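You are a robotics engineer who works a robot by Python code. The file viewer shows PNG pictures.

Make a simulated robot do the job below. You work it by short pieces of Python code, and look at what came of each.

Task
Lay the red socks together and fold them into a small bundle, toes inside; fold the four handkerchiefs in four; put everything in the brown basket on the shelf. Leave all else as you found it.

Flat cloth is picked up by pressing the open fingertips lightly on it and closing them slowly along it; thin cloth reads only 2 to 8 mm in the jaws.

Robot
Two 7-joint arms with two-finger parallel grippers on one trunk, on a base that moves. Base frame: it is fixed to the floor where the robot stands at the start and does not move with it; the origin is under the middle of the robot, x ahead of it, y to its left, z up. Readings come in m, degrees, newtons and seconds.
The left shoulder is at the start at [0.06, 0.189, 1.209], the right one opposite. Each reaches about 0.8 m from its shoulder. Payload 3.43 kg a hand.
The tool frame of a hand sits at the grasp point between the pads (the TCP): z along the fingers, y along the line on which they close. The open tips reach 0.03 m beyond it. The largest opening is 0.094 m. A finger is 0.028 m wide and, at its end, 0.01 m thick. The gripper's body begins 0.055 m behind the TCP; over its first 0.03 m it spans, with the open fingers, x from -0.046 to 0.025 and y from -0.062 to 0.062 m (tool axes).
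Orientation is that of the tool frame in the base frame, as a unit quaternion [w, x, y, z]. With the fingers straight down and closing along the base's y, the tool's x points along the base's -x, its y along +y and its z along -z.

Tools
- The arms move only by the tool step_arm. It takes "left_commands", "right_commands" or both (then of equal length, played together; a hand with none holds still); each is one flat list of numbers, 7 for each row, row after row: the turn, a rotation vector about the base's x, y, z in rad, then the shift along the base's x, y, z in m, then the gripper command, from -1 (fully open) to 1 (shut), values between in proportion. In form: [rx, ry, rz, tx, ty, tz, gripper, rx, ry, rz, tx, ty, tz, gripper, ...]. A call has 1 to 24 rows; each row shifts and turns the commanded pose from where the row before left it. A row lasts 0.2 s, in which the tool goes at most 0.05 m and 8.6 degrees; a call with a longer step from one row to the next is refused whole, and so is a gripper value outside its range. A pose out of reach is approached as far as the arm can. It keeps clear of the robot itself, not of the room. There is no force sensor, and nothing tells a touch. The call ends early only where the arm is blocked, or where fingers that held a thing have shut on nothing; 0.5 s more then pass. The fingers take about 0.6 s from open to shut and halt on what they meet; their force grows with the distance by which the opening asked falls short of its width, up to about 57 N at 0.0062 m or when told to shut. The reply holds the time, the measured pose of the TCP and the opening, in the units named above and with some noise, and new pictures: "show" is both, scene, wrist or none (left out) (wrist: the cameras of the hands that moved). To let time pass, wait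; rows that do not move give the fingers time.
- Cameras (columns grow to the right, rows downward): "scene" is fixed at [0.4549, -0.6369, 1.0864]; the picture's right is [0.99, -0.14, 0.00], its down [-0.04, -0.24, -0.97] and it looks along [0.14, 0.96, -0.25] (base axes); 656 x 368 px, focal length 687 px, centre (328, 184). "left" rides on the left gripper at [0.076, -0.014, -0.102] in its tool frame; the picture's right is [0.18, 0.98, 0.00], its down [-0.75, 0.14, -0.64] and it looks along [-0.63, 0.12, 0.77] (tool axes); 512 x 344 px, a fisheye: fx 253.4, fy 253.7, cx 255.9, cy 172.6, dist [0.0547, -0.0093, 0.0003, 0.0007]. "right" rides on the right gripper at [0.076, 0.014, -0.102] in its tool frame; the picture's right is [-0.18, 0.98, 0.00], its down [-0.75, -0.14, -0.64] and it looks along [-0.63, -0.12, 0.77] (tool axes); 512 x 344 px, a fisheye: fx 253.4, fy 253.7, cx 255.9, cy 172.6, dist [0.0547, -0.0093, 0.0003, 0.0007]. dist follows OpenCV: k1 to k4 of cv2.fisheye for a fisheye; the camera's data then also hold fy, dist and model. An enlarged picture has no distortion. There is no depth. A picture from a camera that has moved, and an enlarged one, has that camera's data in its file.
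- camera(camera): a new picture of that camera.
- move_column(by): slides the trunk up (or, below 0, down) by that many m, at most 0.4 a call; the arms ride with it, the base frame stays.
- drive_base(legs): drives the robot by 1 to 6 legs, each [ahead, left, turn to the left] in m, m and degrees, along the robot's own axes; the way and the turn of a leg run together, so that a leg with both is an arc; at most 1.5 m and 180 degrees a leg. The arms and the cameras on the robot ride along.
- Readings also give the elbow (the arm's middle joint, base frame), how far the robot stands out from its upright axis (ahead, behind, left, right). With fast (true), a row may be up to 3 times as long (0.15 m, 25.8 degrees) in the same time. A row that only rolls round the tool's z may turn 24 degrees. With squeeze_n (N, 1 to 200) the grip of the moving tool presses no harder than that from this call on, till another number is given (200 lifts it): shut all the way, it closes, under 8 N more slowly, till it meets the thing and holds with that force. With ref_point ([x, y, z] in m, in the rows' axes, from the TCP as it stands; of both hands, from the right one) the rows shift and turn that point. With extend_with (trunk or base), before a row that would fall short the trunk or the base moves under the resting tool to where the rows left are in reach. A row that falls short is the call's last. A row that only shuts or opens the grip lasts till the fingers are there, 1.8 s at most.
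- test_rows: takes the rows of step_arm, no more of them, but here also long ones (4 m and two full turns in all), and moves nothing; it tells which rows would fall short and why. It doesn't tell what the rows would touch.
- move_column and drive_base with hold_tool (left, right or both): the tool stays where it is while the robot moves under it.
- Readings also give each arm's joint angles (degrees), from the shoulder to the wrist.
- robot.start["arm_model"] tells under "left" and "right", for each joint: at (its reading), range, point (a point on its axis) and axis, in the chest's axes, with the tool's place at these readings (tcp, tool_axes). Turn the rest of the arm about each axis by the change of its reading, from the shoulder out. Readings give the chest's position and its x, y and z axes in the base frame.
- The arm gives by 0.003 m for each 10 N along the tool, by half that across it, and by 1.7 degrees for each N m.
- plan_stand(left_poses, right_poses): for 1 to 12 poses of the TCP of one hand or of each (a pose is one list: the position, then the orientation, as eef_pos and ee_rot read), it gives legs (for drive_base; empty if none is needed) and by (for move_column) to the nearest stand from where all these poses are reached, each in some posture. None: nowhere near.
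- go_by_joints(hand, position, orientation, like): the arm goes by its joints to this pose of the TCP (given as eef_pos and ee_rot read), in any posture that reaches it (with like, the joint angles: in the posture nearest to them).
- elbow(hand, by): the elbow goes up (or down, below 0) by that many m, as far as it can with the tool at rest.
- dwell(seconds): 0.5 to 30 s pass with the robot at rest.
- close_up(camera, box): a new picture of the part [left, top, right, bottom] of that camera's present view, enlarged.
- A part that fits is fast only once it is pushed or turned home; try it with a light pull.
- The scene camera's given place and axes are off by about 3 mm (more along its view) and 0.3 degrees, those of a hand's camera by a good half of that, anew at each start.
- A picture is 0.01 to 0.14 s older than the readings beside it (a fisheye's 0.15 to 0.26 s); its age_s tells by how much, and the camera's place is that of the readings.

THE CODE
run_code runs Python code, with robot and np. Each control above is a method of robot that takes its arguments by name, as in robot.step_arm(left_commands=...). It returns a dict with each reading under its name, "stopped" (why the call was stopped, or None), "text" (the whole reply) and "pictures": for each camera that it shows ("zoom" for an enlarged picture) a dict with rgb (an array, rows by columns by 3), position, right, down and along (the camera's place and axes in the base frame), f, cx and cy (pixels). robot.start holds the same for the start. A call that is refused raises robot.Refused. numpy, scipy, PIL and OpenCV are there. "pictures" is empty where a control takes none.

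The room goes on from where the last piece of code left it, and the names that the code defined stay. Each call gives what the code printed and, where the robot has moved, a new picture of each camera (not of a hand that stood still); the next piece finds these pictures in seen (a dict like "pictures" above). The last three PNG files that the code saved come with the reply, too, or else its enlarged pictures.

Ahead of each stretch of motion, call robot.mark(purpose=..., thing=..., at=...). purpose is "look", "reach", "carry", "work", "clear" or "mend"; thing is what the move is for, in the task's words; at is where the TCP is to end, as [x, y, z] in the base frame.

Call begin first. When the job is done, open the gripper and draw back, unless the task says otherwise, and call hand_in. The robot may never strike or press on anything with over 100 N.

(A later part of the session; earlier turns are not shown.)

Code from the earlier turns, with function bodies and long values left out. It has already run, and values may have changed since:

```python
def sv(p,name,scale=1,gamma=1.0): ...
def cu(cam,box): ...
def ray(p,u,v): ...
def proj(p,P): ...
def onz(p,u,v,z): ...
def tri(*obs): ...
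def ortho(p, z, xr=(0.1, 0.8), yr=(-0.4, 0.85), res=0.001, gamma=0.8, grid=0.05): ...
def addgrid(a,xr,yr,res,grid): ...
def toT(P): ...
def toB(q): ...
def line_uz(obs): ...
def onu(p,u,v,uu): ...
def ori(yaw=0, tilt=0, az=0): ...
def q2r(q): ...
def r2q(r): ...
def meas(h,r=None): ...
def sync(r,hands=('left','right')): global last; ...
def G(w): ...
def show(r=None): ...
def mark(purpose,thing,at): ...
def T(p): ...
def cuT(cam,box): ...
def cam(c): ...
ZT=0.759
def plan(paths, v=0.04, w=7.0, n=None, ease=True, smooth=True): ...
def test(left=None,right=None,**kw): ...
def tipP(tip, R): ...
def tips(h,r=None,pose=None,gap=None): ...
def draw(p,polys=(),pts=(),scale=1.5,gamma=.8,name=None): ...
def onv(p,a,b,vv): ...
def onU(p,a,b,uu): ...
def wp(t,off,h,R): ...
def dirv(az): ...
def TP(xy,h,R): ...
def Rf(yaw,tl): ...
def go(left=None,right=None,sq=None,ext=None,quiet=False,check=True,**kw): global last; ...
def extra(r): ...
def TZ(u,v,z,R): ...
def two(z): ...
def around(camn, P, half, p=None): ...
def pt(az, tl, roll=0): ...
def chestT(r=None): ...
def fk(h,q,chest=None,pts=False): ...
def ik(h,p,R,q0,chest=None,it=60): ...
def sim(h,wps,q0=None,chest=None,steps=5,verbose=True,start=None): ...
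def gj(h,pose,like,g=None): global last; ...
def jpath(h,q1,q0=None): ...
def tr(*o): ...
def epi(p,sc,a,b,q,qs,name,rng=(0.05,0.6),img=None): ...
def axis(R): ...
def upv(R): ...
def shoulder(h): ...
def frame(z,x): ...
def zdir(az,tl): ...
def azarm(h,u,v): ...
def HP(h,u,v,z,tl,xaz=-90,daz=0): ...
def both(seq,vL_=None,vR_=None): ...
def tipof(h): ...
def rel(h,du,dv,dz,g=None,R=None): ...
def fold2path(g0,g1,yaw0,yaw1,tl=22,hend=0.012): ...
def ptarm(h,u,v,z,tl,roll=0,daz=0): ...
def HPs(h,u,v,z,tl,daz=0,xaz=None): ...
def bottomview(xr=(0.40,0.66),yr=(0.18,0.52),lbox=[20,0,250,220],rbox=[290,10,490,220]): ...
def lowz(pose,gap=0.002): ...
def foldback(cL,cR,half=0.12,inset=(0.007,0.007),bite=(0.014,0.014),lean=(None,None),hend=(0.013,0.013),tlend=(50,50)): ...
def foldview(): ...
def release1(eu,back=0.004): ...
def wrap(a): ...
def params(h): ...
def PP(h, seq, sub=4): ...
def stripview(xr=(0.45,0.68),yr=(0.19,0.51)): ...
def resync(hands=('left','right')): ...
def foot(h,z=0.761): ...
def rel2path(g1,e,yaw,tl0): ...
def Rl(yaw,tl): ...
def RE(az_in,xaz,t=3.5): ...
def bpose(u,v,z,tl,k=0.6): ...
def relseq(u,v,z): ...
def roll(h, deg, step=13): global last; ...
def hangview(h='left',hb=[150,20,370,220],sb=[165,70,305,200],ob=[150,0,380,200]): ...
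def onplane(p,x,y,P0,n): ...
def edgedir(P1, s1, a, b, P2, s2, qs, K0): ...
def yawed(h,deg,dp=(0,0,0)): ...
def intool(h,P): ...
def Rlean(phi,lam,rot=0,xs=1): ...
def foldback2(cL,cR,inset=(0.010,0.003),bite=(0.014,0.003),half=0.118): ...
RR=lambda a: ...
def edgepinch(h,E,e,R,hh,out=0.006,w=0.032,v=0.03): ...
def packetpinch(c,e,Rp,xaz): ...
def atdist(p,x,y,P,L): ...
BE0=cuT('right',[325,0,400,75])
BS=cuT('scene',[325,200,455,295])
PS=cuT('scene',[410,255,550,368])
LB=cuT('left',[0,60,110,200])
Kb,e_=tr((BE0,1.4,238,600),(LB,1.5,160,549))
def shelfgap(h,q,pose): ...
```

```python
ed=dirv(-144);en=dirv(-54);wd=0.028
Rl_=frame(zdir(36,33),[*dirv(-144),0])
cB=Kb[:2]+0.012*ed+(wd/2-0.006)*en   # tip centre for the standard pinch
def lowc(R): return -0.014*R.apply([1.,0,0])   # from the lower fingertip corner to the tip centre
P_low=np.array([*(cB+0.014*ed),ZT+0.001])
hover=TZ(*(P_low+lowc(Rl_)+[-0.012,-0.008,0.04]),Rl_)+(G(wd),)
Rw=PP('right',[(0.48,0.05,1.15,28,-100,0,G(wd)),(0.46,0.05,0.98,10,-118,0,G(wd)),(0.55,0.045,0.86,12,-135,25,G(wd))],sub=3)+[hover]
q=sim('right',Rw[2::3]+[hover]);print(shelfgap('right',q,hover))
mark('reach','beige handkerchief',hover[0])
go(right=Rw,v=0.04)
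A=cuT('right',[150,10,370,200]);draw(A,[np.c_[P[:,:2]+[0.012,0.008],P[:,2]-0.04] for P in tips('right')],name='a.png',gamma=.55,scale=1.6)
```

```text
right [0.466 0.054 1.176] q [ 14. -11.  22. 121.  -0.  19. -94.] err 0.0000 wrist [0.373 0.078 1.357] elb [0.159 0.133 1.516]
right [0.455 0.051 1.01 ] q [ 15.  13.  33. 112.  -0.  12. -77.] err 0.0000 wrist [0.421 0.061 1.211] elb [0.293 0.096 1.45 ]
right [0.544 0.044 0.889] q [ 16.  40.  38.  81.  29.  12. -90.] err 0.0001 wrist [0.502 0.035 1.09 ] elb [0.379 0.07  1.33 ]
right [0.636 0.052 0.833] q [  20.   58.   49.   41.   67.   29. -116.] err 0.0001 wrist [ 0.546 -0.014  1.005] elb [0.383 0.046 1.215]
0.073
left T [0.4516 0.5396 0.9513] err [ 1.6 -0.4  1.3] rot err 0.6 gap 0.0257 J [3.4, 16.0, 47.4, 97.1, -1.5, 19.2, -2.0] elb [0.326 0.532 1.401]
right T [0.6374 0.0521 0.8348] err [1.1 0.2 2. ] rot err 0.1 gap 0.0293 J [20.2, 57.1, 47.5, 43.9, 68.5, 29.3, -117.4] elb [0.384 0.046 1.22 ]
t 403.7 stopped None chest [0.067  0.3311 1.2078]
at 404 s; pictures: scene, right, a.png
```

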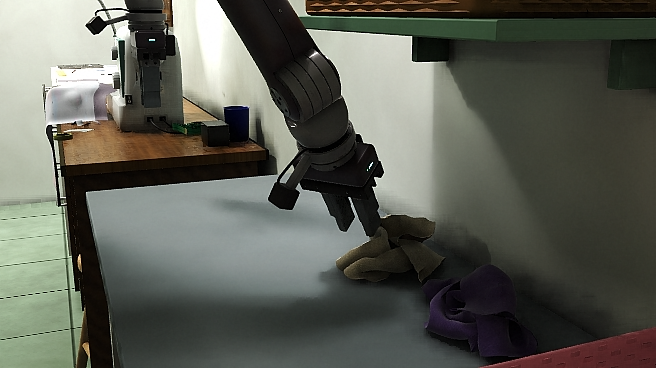

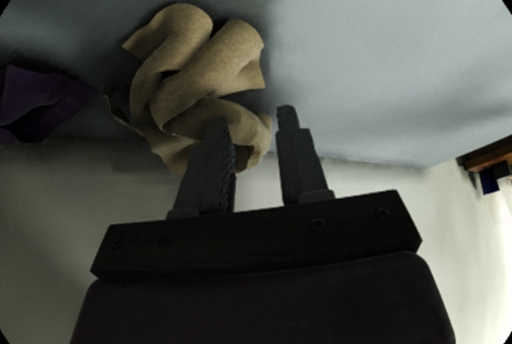

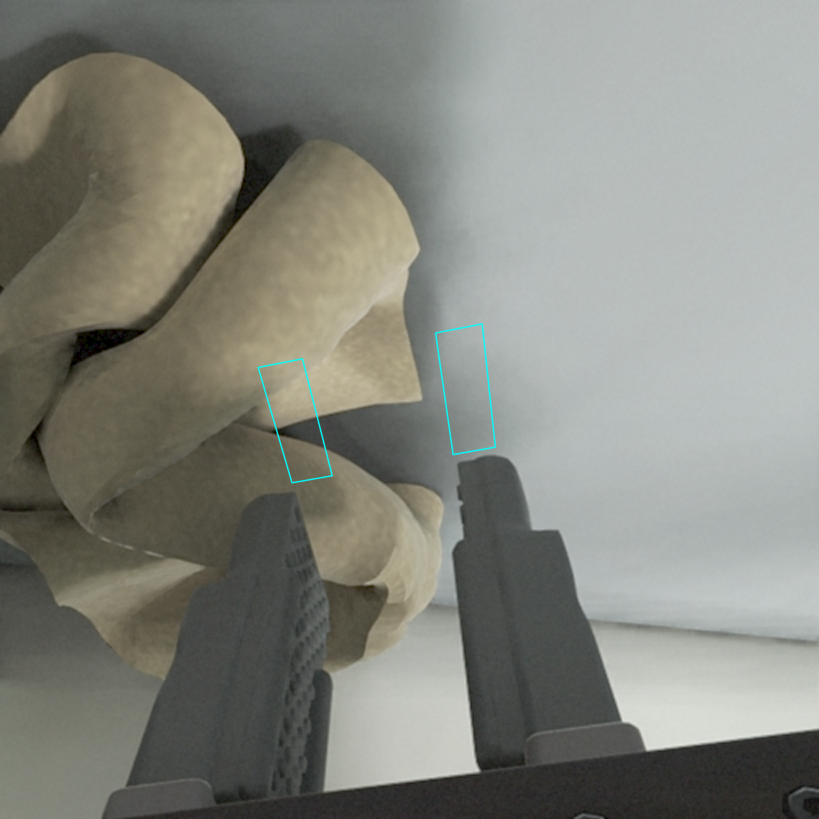

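```python
wd=0.025;cB=Kb[:2]+0.012*ed+(wd/2-0.006)*en
P_low=np.array([*(cB+0.014*ed),ZT-0.0015])
mark('work','beige handkerchief',[0.55,0.185,0.79])
go(right=[TZ(*(P_low+lowc(Rl_)+[-0.002,-0.001,0.012]),Rl_)+(G(wd),),TZ(*(P_low+lowc(Rl_)),Rl_)],v=[0.018,0.007])
A=cuT('right',[150,30,350,210]);draw(A,name='a.png',gamma=.55,scale=1.6)
```

```text
left T [0.4513 0.5398 0.9513] err [ 1.3 -0.2  1.3] rot err 0.6 gap 0.0257 J [3.4, 16.0, 47.4, 97.1, -1.5, 19.2, -2.0] elb [0.326 0.532 1.401]
right T [0.6488 0.0611 0.7935] err [1.5 0.1 3.2] rot err 0.1 gap 0.0232 J [18.6, 68.6, 42.2, 36.9, 67.9, 28.8, -115.2] elb [0.393 0.051 1.177]
t 405.1 stopped None chest [0.0666 0.3313 1.2078]
at 405 s; pictures: scene, right, a.png
```

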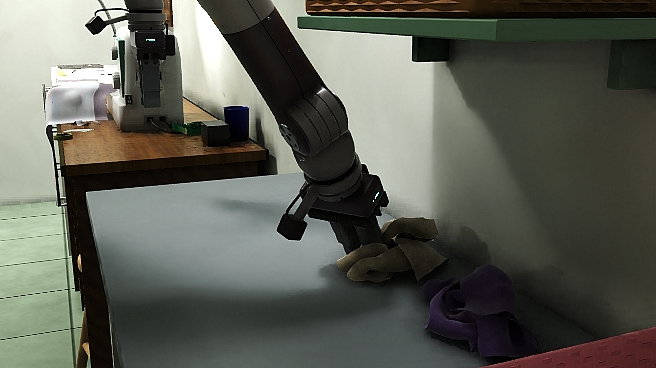

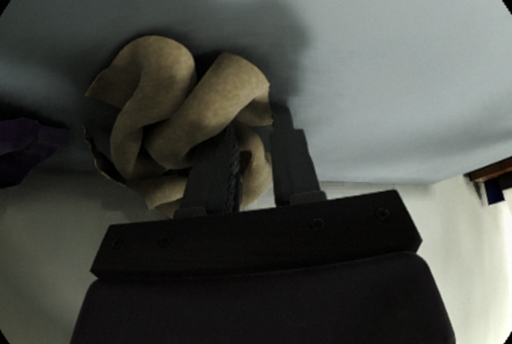

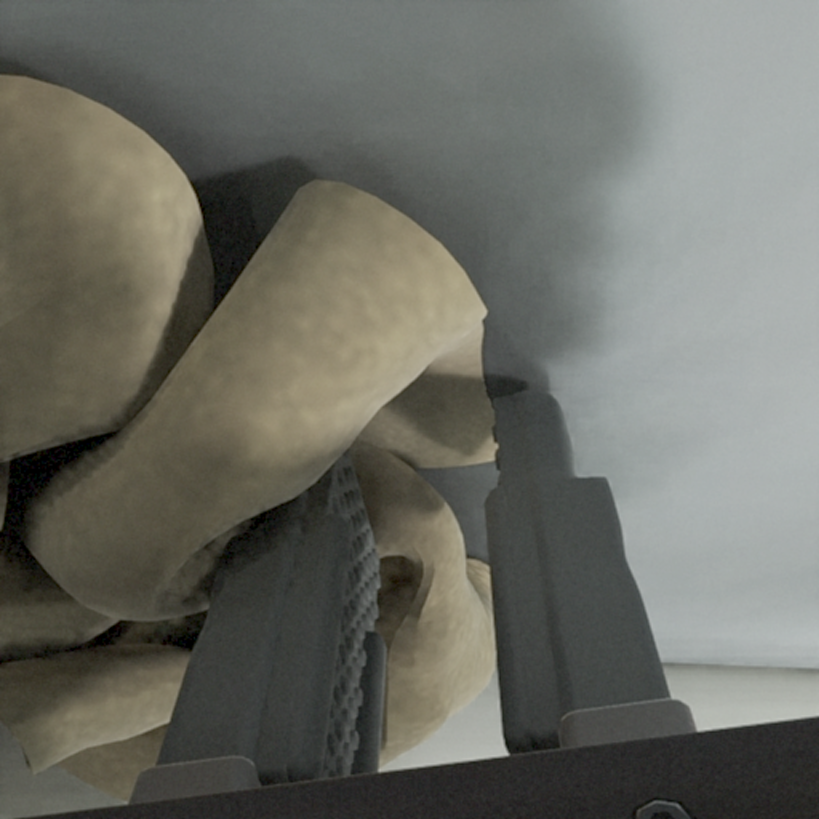

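```python
def Rlb(t): return frame(zdir(36,t),[*dirv(-144),0])
d=np.array([*dirv(135),0]);P1=P_low+[0,0,-0.0008]
Rw=[TZ(*(P1+d*s+lowc(Rlb(t))),Rlb(t)) for s,t in((0.01,33),(0.05,31),(0.10,25),(0.155,16))]
go(right=Rw,v=0.018)
A=cuT('right',[110,20,350,220]);draw(A,name='a.png',gamma=.55,scale=1.6);B=cuT('scene',[230,170,390,280]);draw(B,name='b.png',gamma=.55,scale=1.6)
```

```text
left T [0.4513 0.5401 0.9513] err [1.3 0.1 1.3] rot err 0.6 gap 0.0257 J [3.3, 16.1, 47.4, 97.1, -1.5, 19.2, -2.0] elb [0.326 0.532 1.401]
right T [0.5473 0.1776 0.7936] err [1.6 1.2 4.2] rot err 0.4 gap 0.0235 J [-0.4, 48.7, 55.2, 59.7, 73.1, 9.6, -107.5] elb [0.389 0.144 1.241]
t 407.6 stopped None chest [0.066  0.3319 1.2079]
at 408 s; pictures: scene, right, a.png, b.png
```

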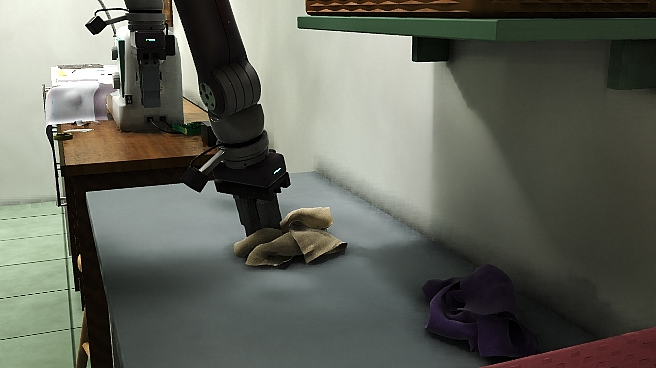

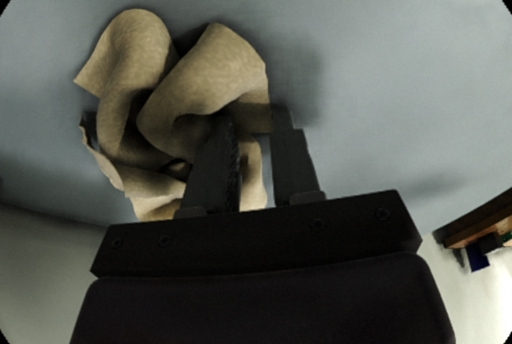

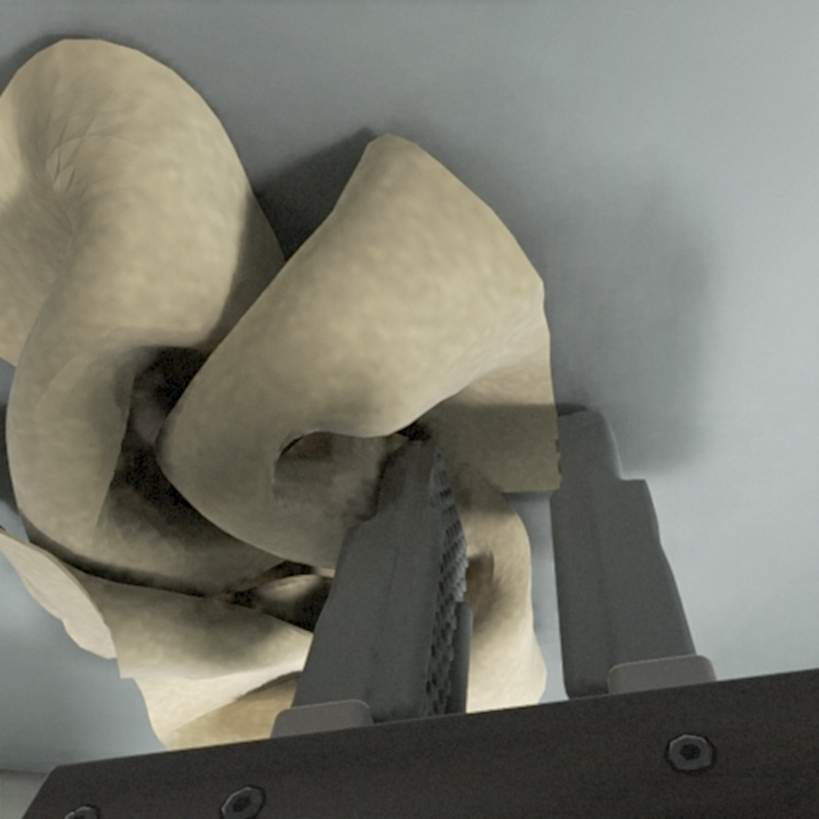

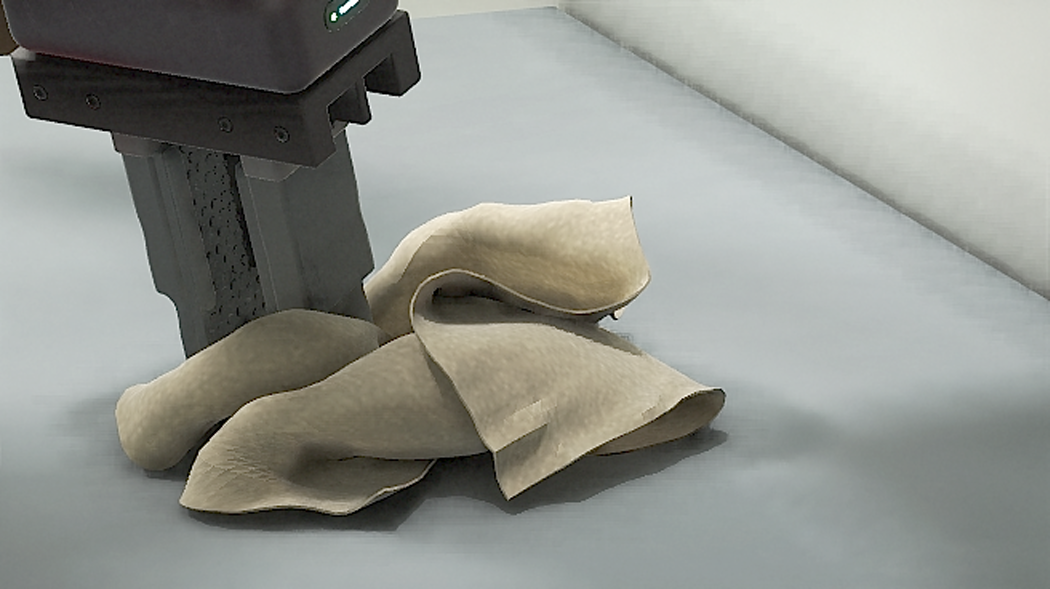

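```python
C=cuT('left',[0,50,90,170]);draw(C,tips('right'),name='b.png',gamma=.5,scale=1.7)
A=cuT('right',[205,80,305,180]);draw(A,tips('right'),name='a.png',gamma=.4,scale=1.7)
```

```text
at 408 s; pictures: b.png, a.png
```

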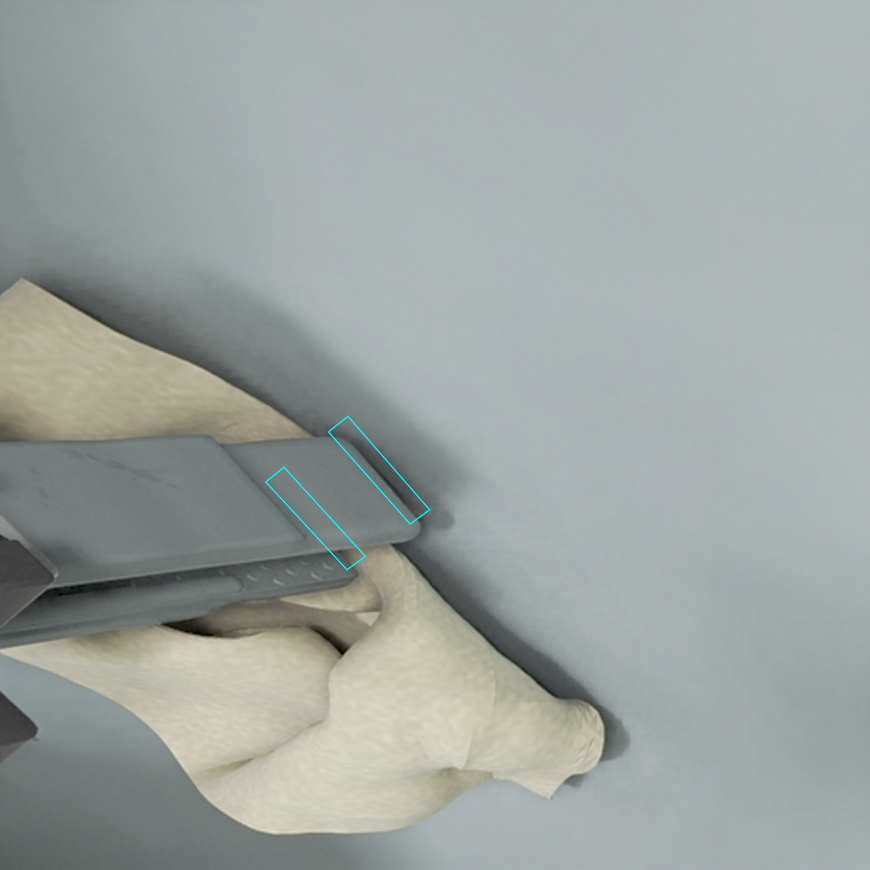

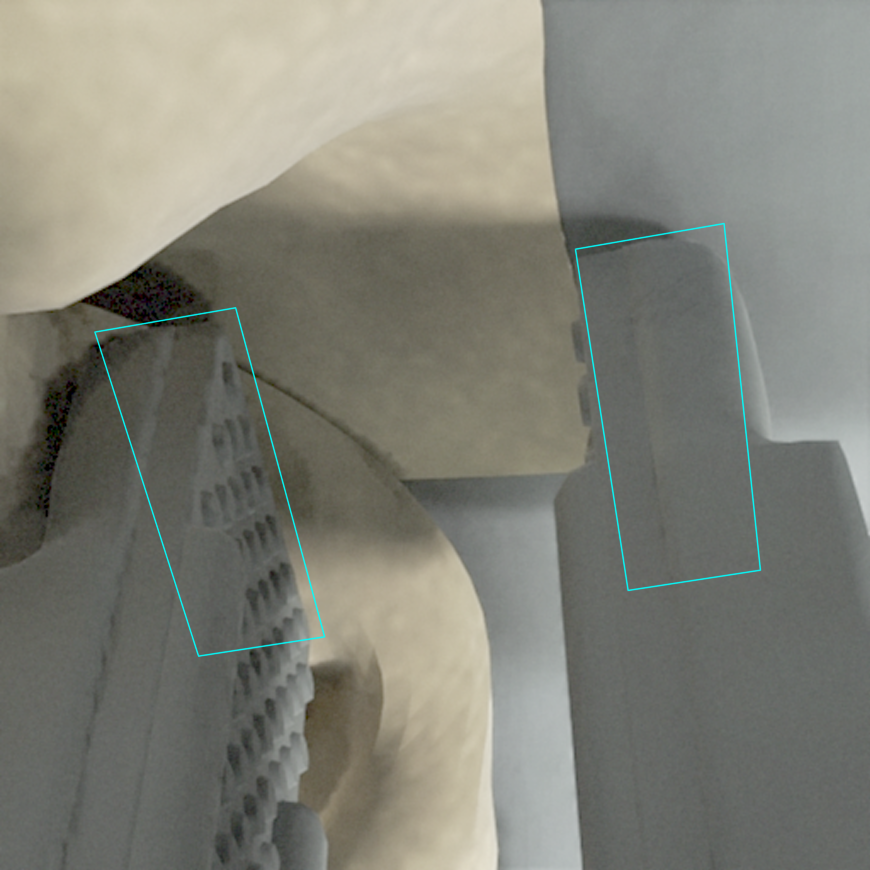

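```python
B=cuT('scene',[270,195,360,255]);draw(B,name='b.png',gamma=.55,scale=1.6)
C=cuT('left',[0,95,80,175]);
pts_=[onv(B0_:=cuT('scene',[230,170,390,280]),632/1.6,197/1.6,v) for v in(0.16,0.18,0.20,0.22,0.24,0.26)];print(np.round(pts_,3))
draw(C,pts=pts_,name='a.png',gamma=.5,scale=1.7)
```

```text
[[0.647 0.16  0.812]
 [0.655 0.18  0.806]
 [0.663 0.2   0.799]
 [0.671 0.22  0.793]
 [0.679 0.24  0.787]
 [0.687 0.26  0.781]]
at 408 s; pictures: b.png, a.png
```

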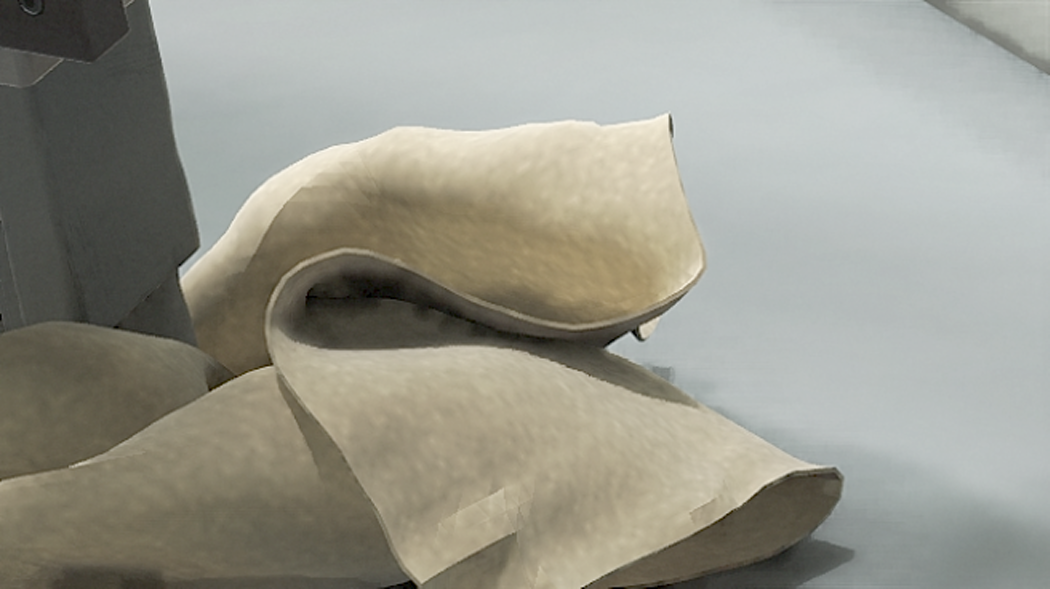

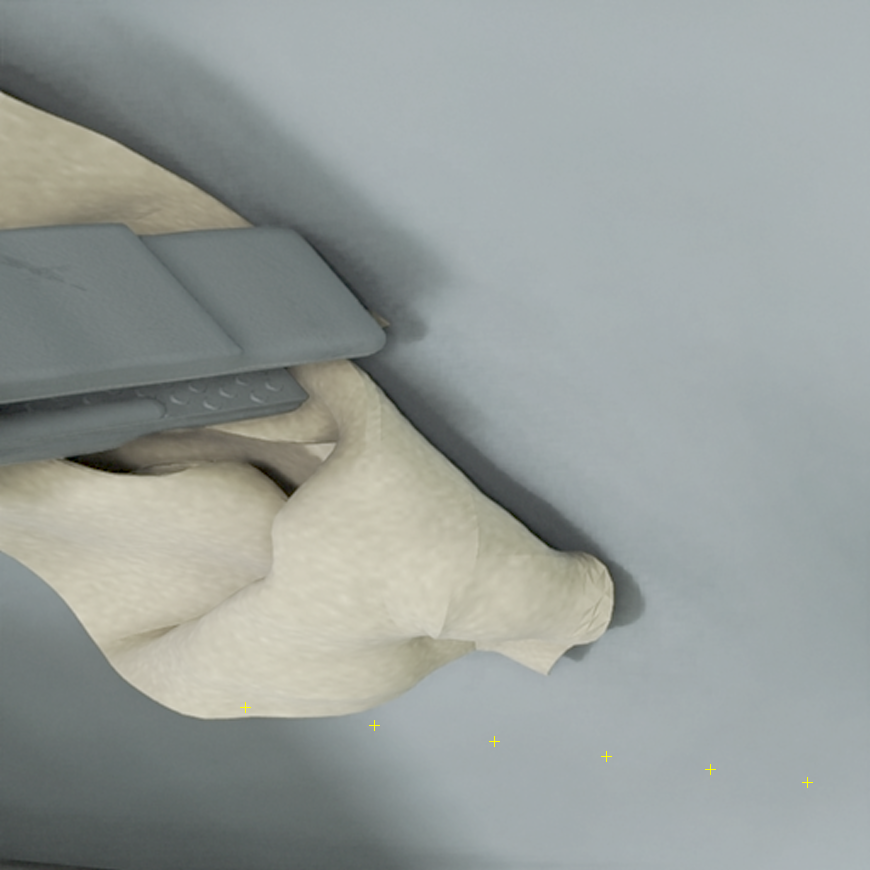

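```python
print(onz(B0_,507/1.6,499/1.6,0.765))
P2=P1+d*0.155
Rw=[TZ(*(P2+np.array([-0.04,0.10,0])*s+lowc(Rlb(16))),Rlb(16)) for s in(0.5,1)]
P3=P2+[-0.04,0.10,0]
Rw+=[TZ(*(P3+[-0.008,0.002,0.035]),Rlb(14)),TZ(0.505,0.235,0.85,ori(25)),TZ(0.53,0.19,0.86,ori(15))]
mark('reach','beige handkerchief',[0.54,0.18,0.80])
go(right=Rw,v=[0.025,0.025,0.02,0.035,0.035])
A=cuT('right',[130,0,400,200]);draw(A,name='a.png',gamma=.55,scale=1.7);B=cuT('scene',[190,170,330,260]);draw(B,name='b.png',gamma=.55,scale=1.6)
```

```text
[0.581  0.0747 0.765 ]
left T [0.4515 0.5402 0.9511] err [1.5 0.2 1.1] rot err 0.7 gap 0.0257 J [3.4, 16.5, 47.6, 96.8, -1.5, 18.8, -2.0] elb [0.328 0.532 1.402]
right T [0.5301 0.1909 0.8914] err [0.1 0.9 1.4] rot err 0.2 gap 0.0232 J [-6.9, 46.6, 25.1, 87.0, 0.2, 21.3, -8.2] elb [0.399 0.175 1.337]
t 412.0 stopped None chest [0.0666 0.3318 1.211 ]
at 412 s; pictures: scene, right, a.png, b.png
```

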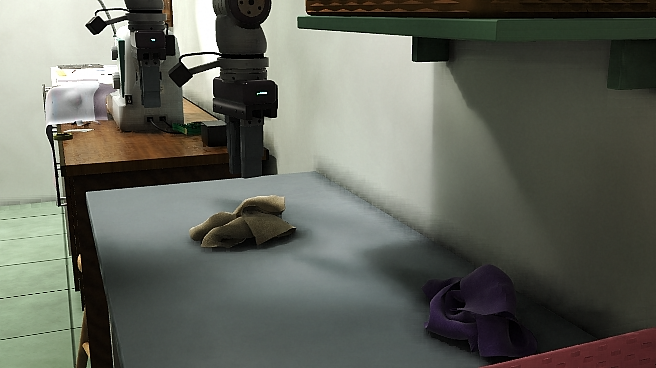

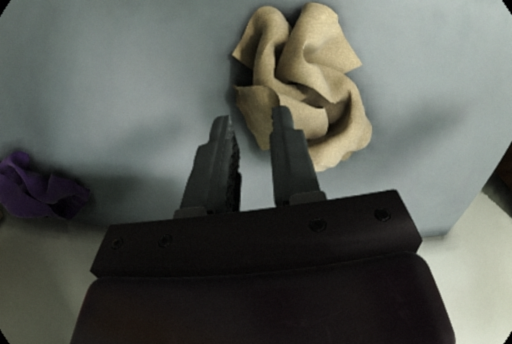

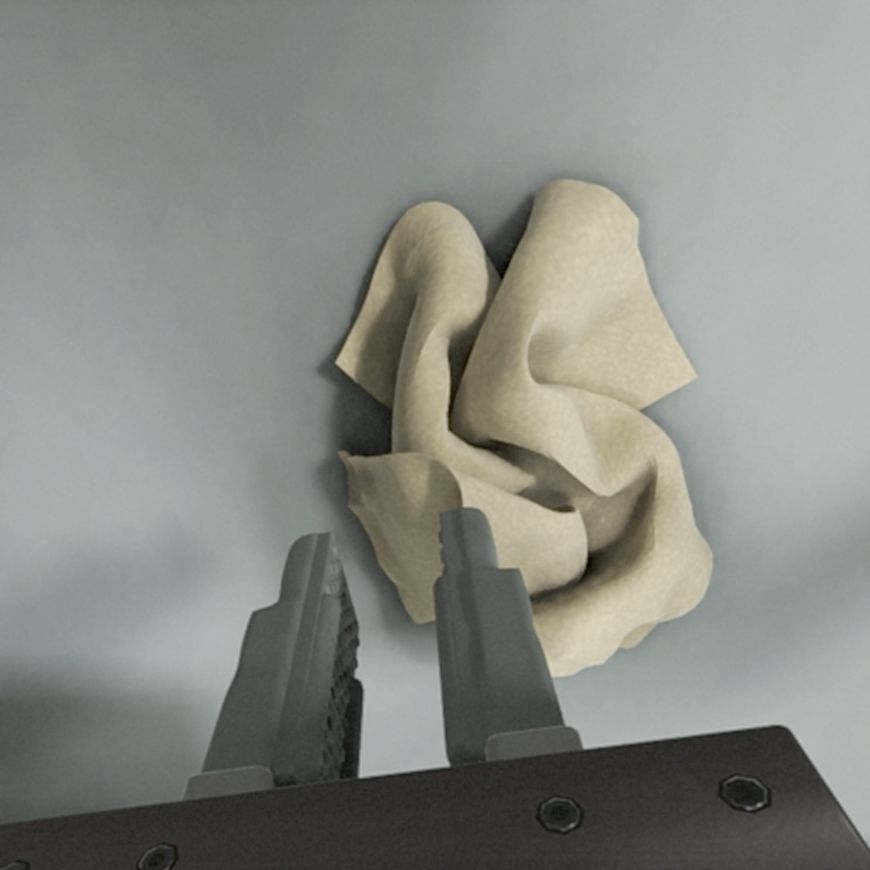

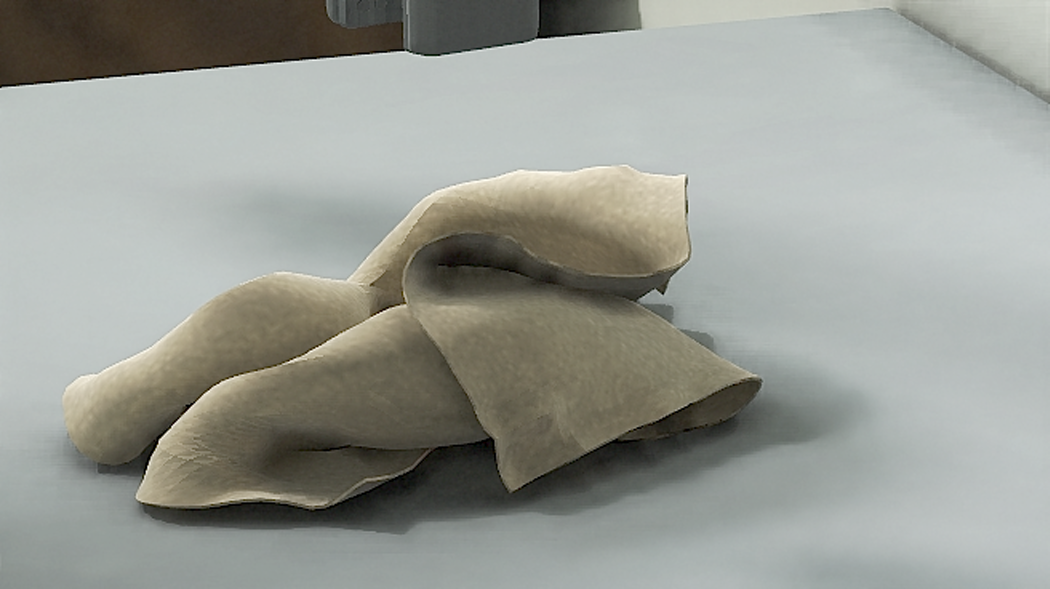

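```python
A=cuT('right',[215,0,385,170])
Ka,e_=tr((A,1,*proj(A,onz(cuT('right',[130,0,400,200]),335/1.7,362/1.7,0.767))),(B,1.6,313,508));print('Ka',Ka,e_)
Kc,e_=tr((A,1,*proj(A,onz(cuT('right',[130,0,400,200]),339/1.7,452/1.7,0.767))),(B,1.6,511,492));print('Kc',Kc,e_)
sv(ortho(A,.767,(0.44,0.64),(0.14,0.34),0.00025,gamma=.55,grid=.02),'a.png')
C=cuT('left',[0,50,130,170]);draw(C,name='b.png',gamma=.5,scale=1.6)
```

```text
Ka [0.503  0.1692 0.7671] [0.005, 0.005]
Kc [0.5404 0.1698 0.7635] [0.0013, 0.0013]
at 412 s; pictures: a.png, b.png
```

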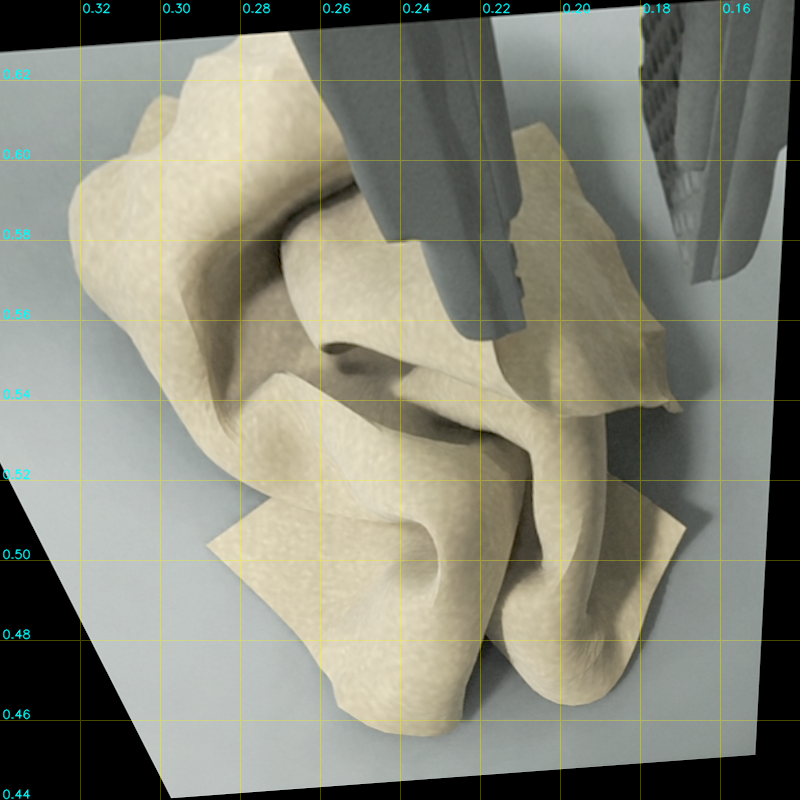

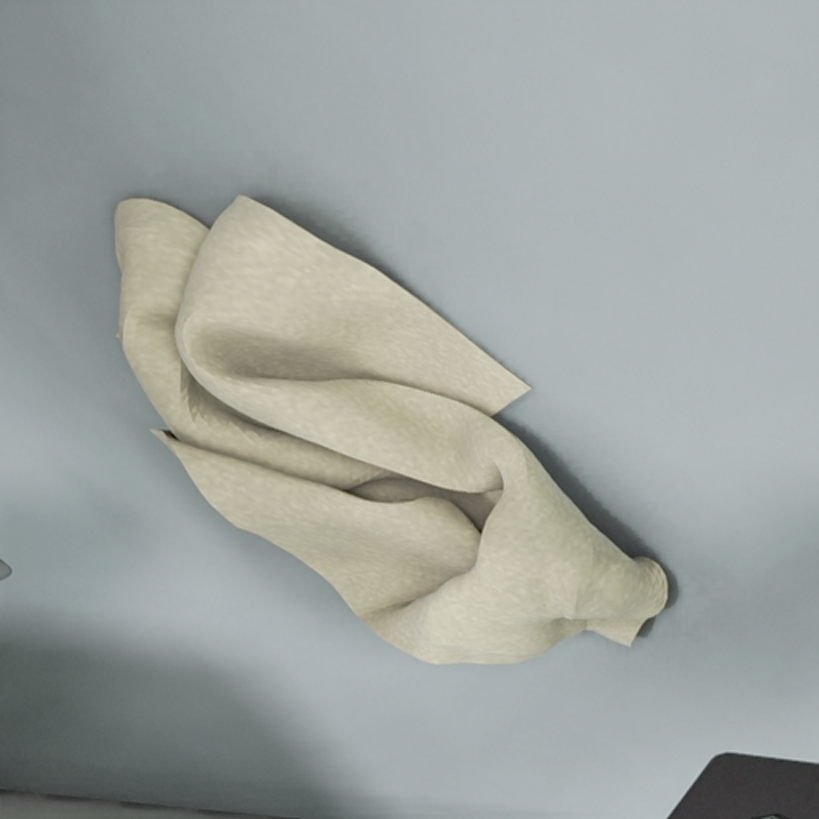

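```python
Ka=np.array([0.508,0.169]);ea=dirv(157);na=dirv(67);wd=0.022
ca=Ka+0.011*ea+(wd/2-0.007)*na;Ra=RE(67,157,1.5)
mark('reach','beige handkerchief',[*ca,0.79])
Rw=[TZ(0.512,0.18,0.83,ori(-8))+(G(wd),),(TP(ca,0.04,Ra),Ra,G(wd))]
Lw=[TZ(0.465,0.50,0.905,ori(-50))+(G(.026),),TZ(0.48,0.45,0.88,ori(-100))]
go(left=Lw,right=Rw,v=0.025,w=8)
A=cuT('right',[180,10,340,170]);draw(A,foot('right',0.766),name='a.png',gamma=.55,scale=1.7)
```

```text
left T [0.4811 0.4503 0.9107] err [1.1 0.3 0.7] rot err 0.3 gap 0.0257 J [-11.0, 28.6, 45.2, 87.0, 0.3, 18.8, -89.2] elb [0.359 0.474 1.361]
right T [0.4997 0.1768 0.8304] err [0.6 0.6 1.4] rot err 0.2 gap 0.0232 J [-4.7, 52.1, 30.2, 86.7, 7.7, 10.3, 20.0] elb [0.41  0.165 1.296]
t 415.5 stopped None chest [0.0669 0.3315 1.211 ]
at 415 s; pictures: scene, right, left, a.png
```

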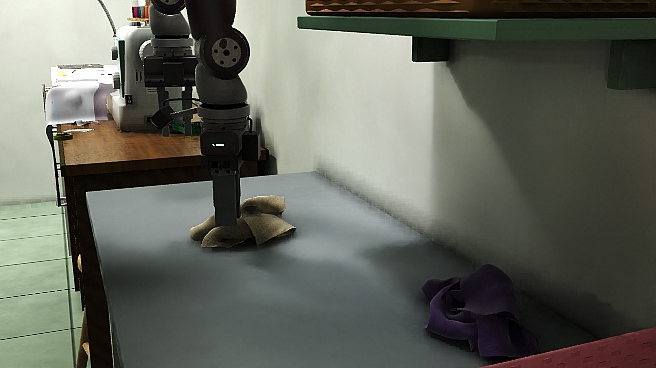

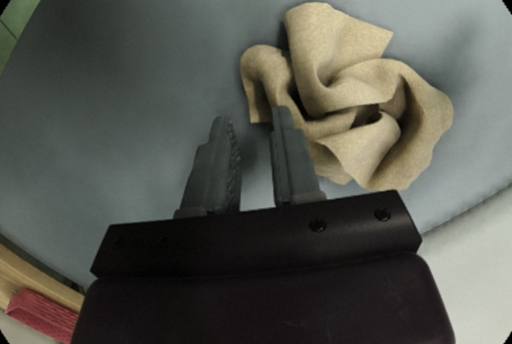

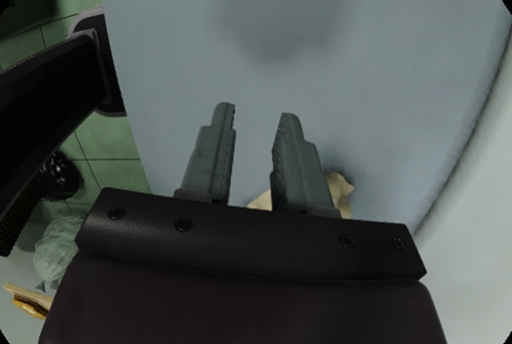

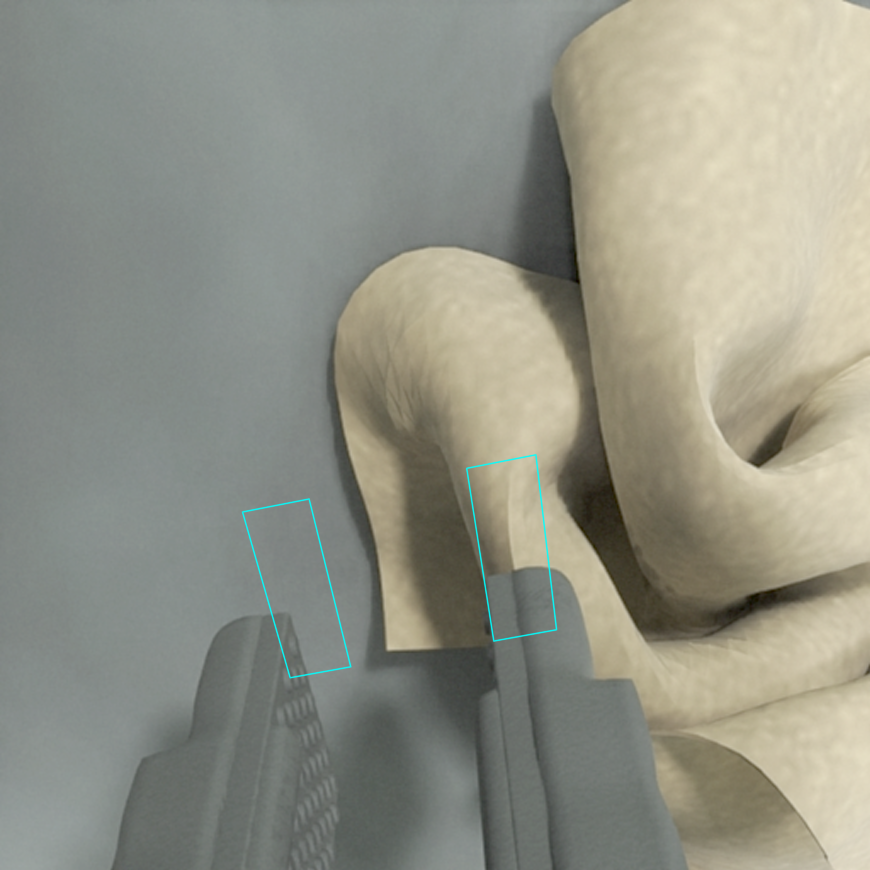

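```python
Kb=np.array([0.5035,0.2885]);eb=dirv(-136);nb=dirv(-46);wd=0.026
cb=Kb+0.014*eb+(wd/2-0.007)*nb;Rb=RE(-46,44,1.5)
mark('reach','beige handkerchief',[*cb,0.79])
Rw=[TZ(0.48,0.09,0.85,ori(-15)),TZ(0.46,0.04,0.87,ori(-10)),TZ(0.455,0.02,0.88,ori(-10))]
Lw=[TZ(0.487,0.39,0.865,ori(-118)),TZ(0.494,0.31,0.835,ori(-132)),(TP(cb,0.04,Rb),Rb,G(wd))]
go(left=Lw,right=Rw,v=0.03,w=8)
C=cuT('left',[170,10,350,180]);draw(C,foot('left',0.764),name='a.png',gamma=.55,scale=1.7)
```

```text
left T [0.4987 0.2755 0.8296] err [1.7 0.5 0.6] rot err 0.4 gap 0.0257 J [-32.9, 55.1, 36.4, 62.4, 0.9, 24.3, -103.8] elb [0.367 0.363 1.263]
right T [0.4547 0.0204 0.9111] err [-0.3  0.4  1.1] rot err 0.4 gap 0.0232 J [20.2, 35.5, 31.0, 99.5, 0.9, 14.0, -11.0] elb [0.36  0.055 1.372]
t 418.4 stopped None chest [0.0669 0.3302 1.2109]
at 418 s; pictures: scene, right, left, a.png
```

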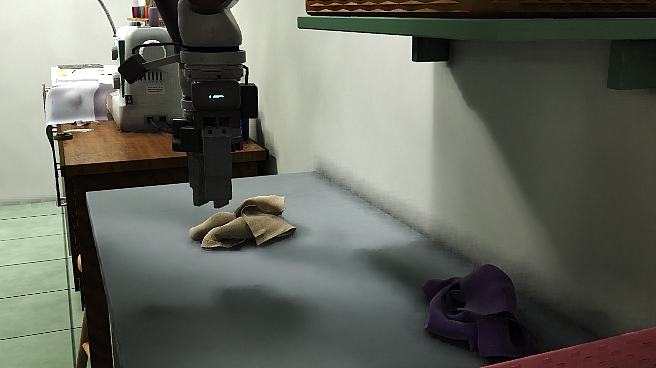

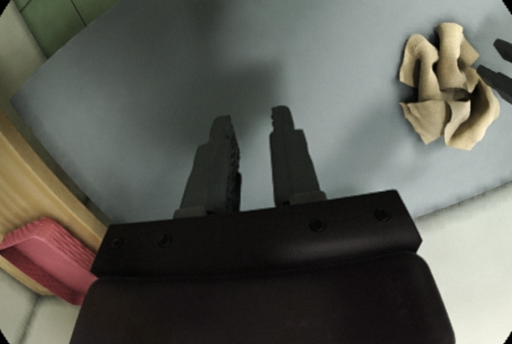

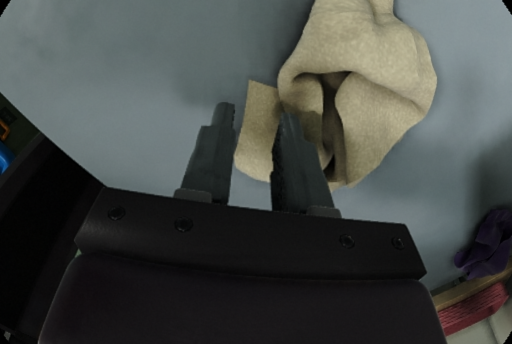

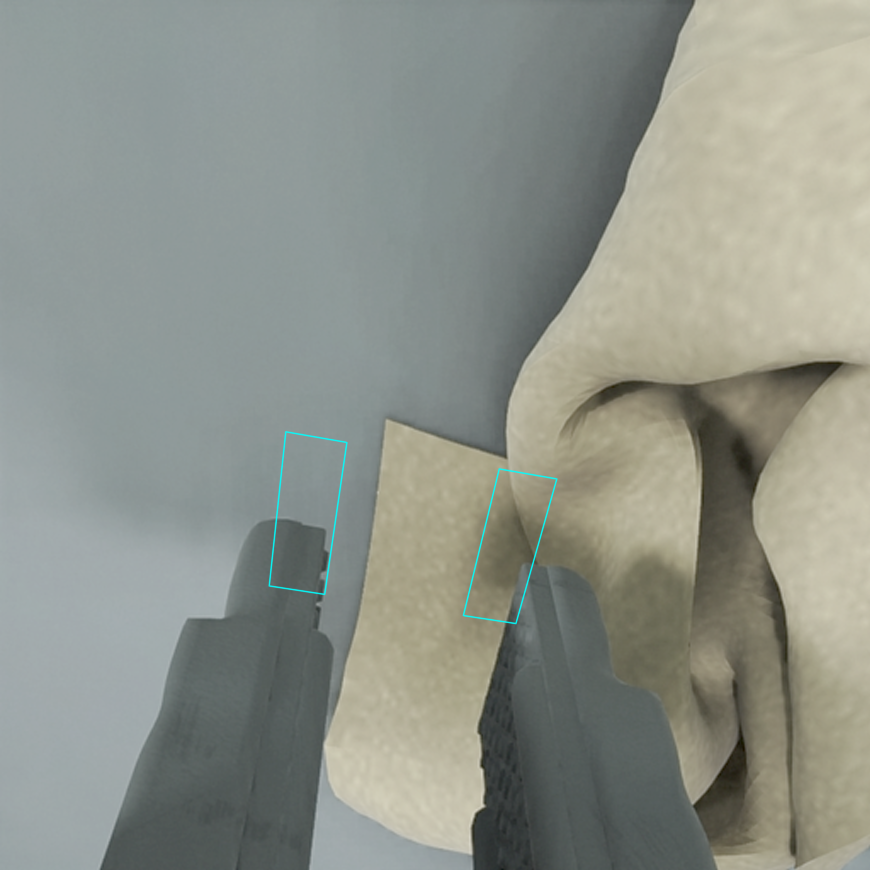

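```python
cb=cb-0.0015*nb+0.001*eb
go(left=[(TP(cb,0.012,Rb),Rb),(TP(cb,-0.001,Rb),Rb)],n=[2,2.5],quiet=True)
go(left=[(TP(cb+0.011*nb,-0.001,Rb),Rb,1),(TP(cb+0.0115*nb,0.004,Rb),Rb,1)],n=[5,1],ease=False,smooth=False)
mark('work','beige handkerchief',[0.47,0.35,0.87])
go(left=[TZ(0.49,0.285,0.80,ori(-130)),TZ(0.47,0.335,0.835,ori(-115))],v=0.022)
A=cuT('right',[350,0,512,170]);draw(A,name='a.png',gamma=.55,scale=1.7);B=cuT('scene',[170,140,330,260]);draw(B,name='b.png',gamma=.55,scale=1.6)
```

```text
left T [0.5048 0.2675 0.794 ] err [1.5 0.3 1. ] rot err 0.2 gap 0.0 J [-33.3, 63.7, 33.8, 55.8, 0.9, 25.0, -103.4] elb [0.372 0.357 1.226]
right T [0.4552 0.0207 0.9111] err [0.2 0.7 1.1] rot err 0.4 gap 0.0232 J [20.1, 35.5, 31.0, 99.4, 0.9, 14.1, -10.9] elb [0.36  0.056 1.372]
t 421.3 stopped None chest [0.0672 0.3302 1.2107]
left T [0.4706 0.3358 0.8658] err [0.6 0.8 0.8] rot err 0.4 gap 0.0 J [-28.0, 40.6, 42.9, 77.0, -0.1, 19.1, -86.7] elb [0.359 0.395 1.315]
right T [0.455  0.0207 0.9111] err [0.  0.7 1.1] rot err 0.4 gap 0.0232 J [20.1, 35.6, 31.0, 99.4, 0.9, 14.1, -11.0] elb [0.36  0.055 1.372]
t 423.0 stopped None chest [0.0668 0.3304 1.2109]
at 423 s; pictures: scene, left, a.png, b.png
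```

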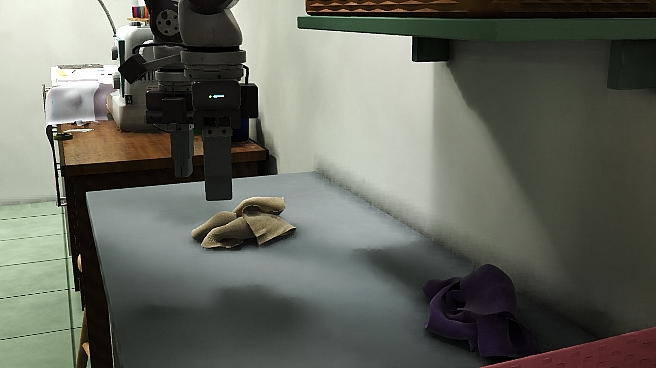

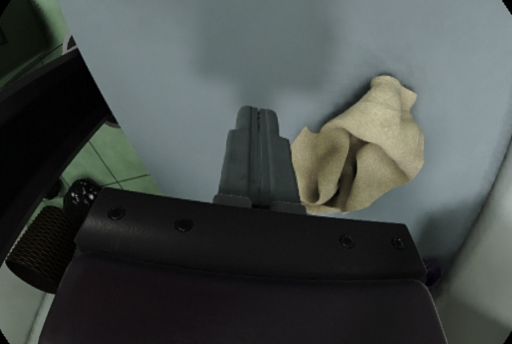

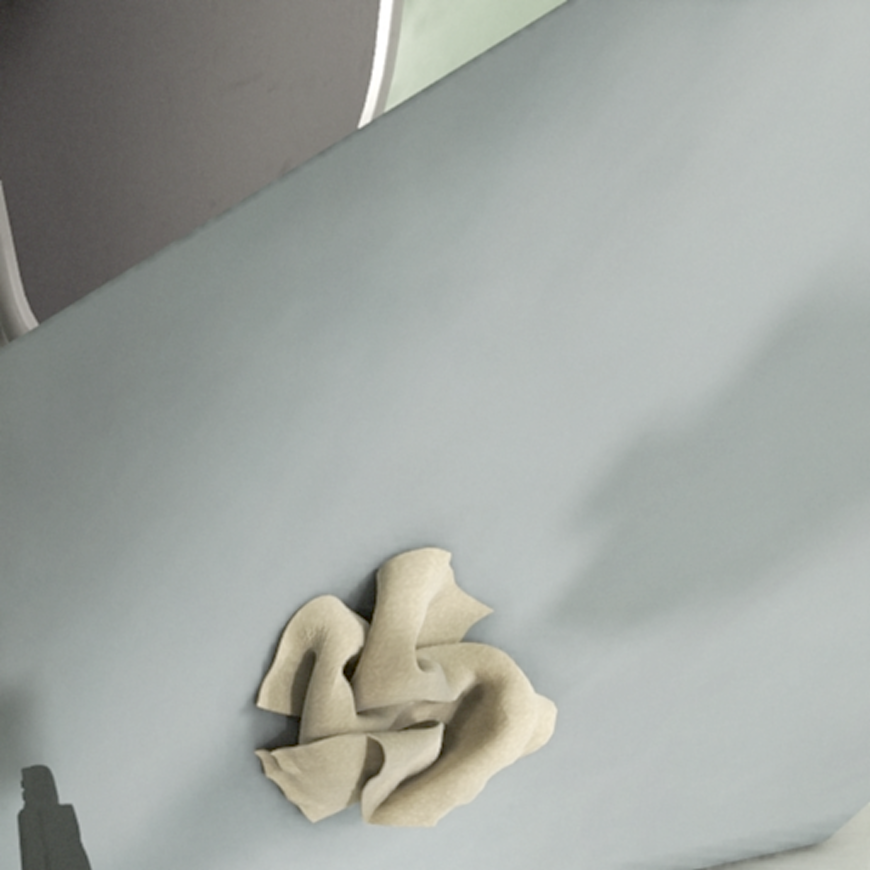

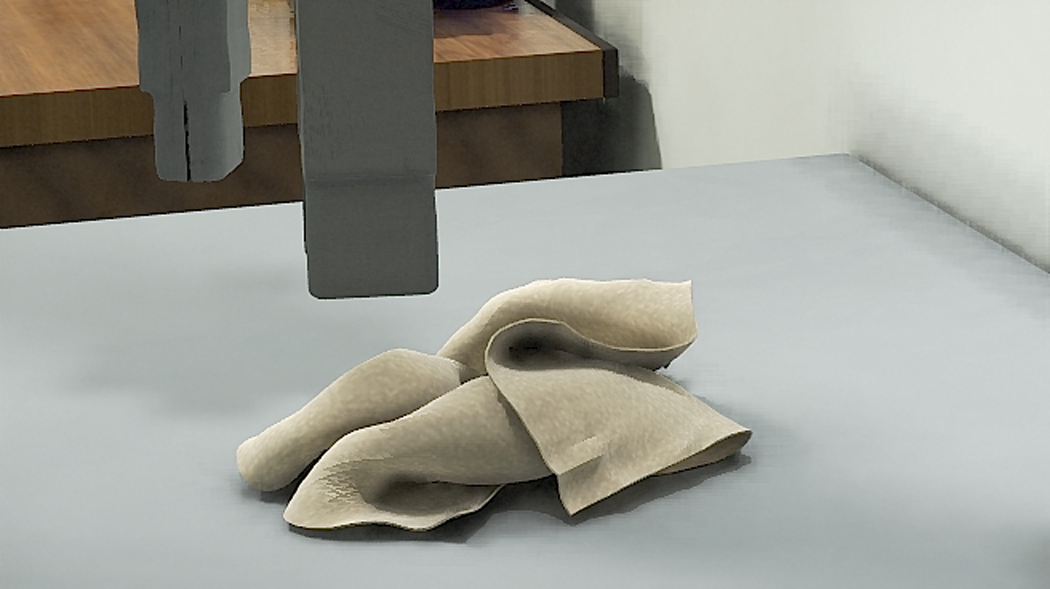

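```python
C=cuT('left',[270,90,380,210]);A=cuT('right',[430,25,500,100])
sv(np.hstack([draw(C,gamma=.55,scale=1.4),draw(A,gamma=.55,scale=1.4)]),'a.png')
```

```text
at 423 s; pictures: a.png
```

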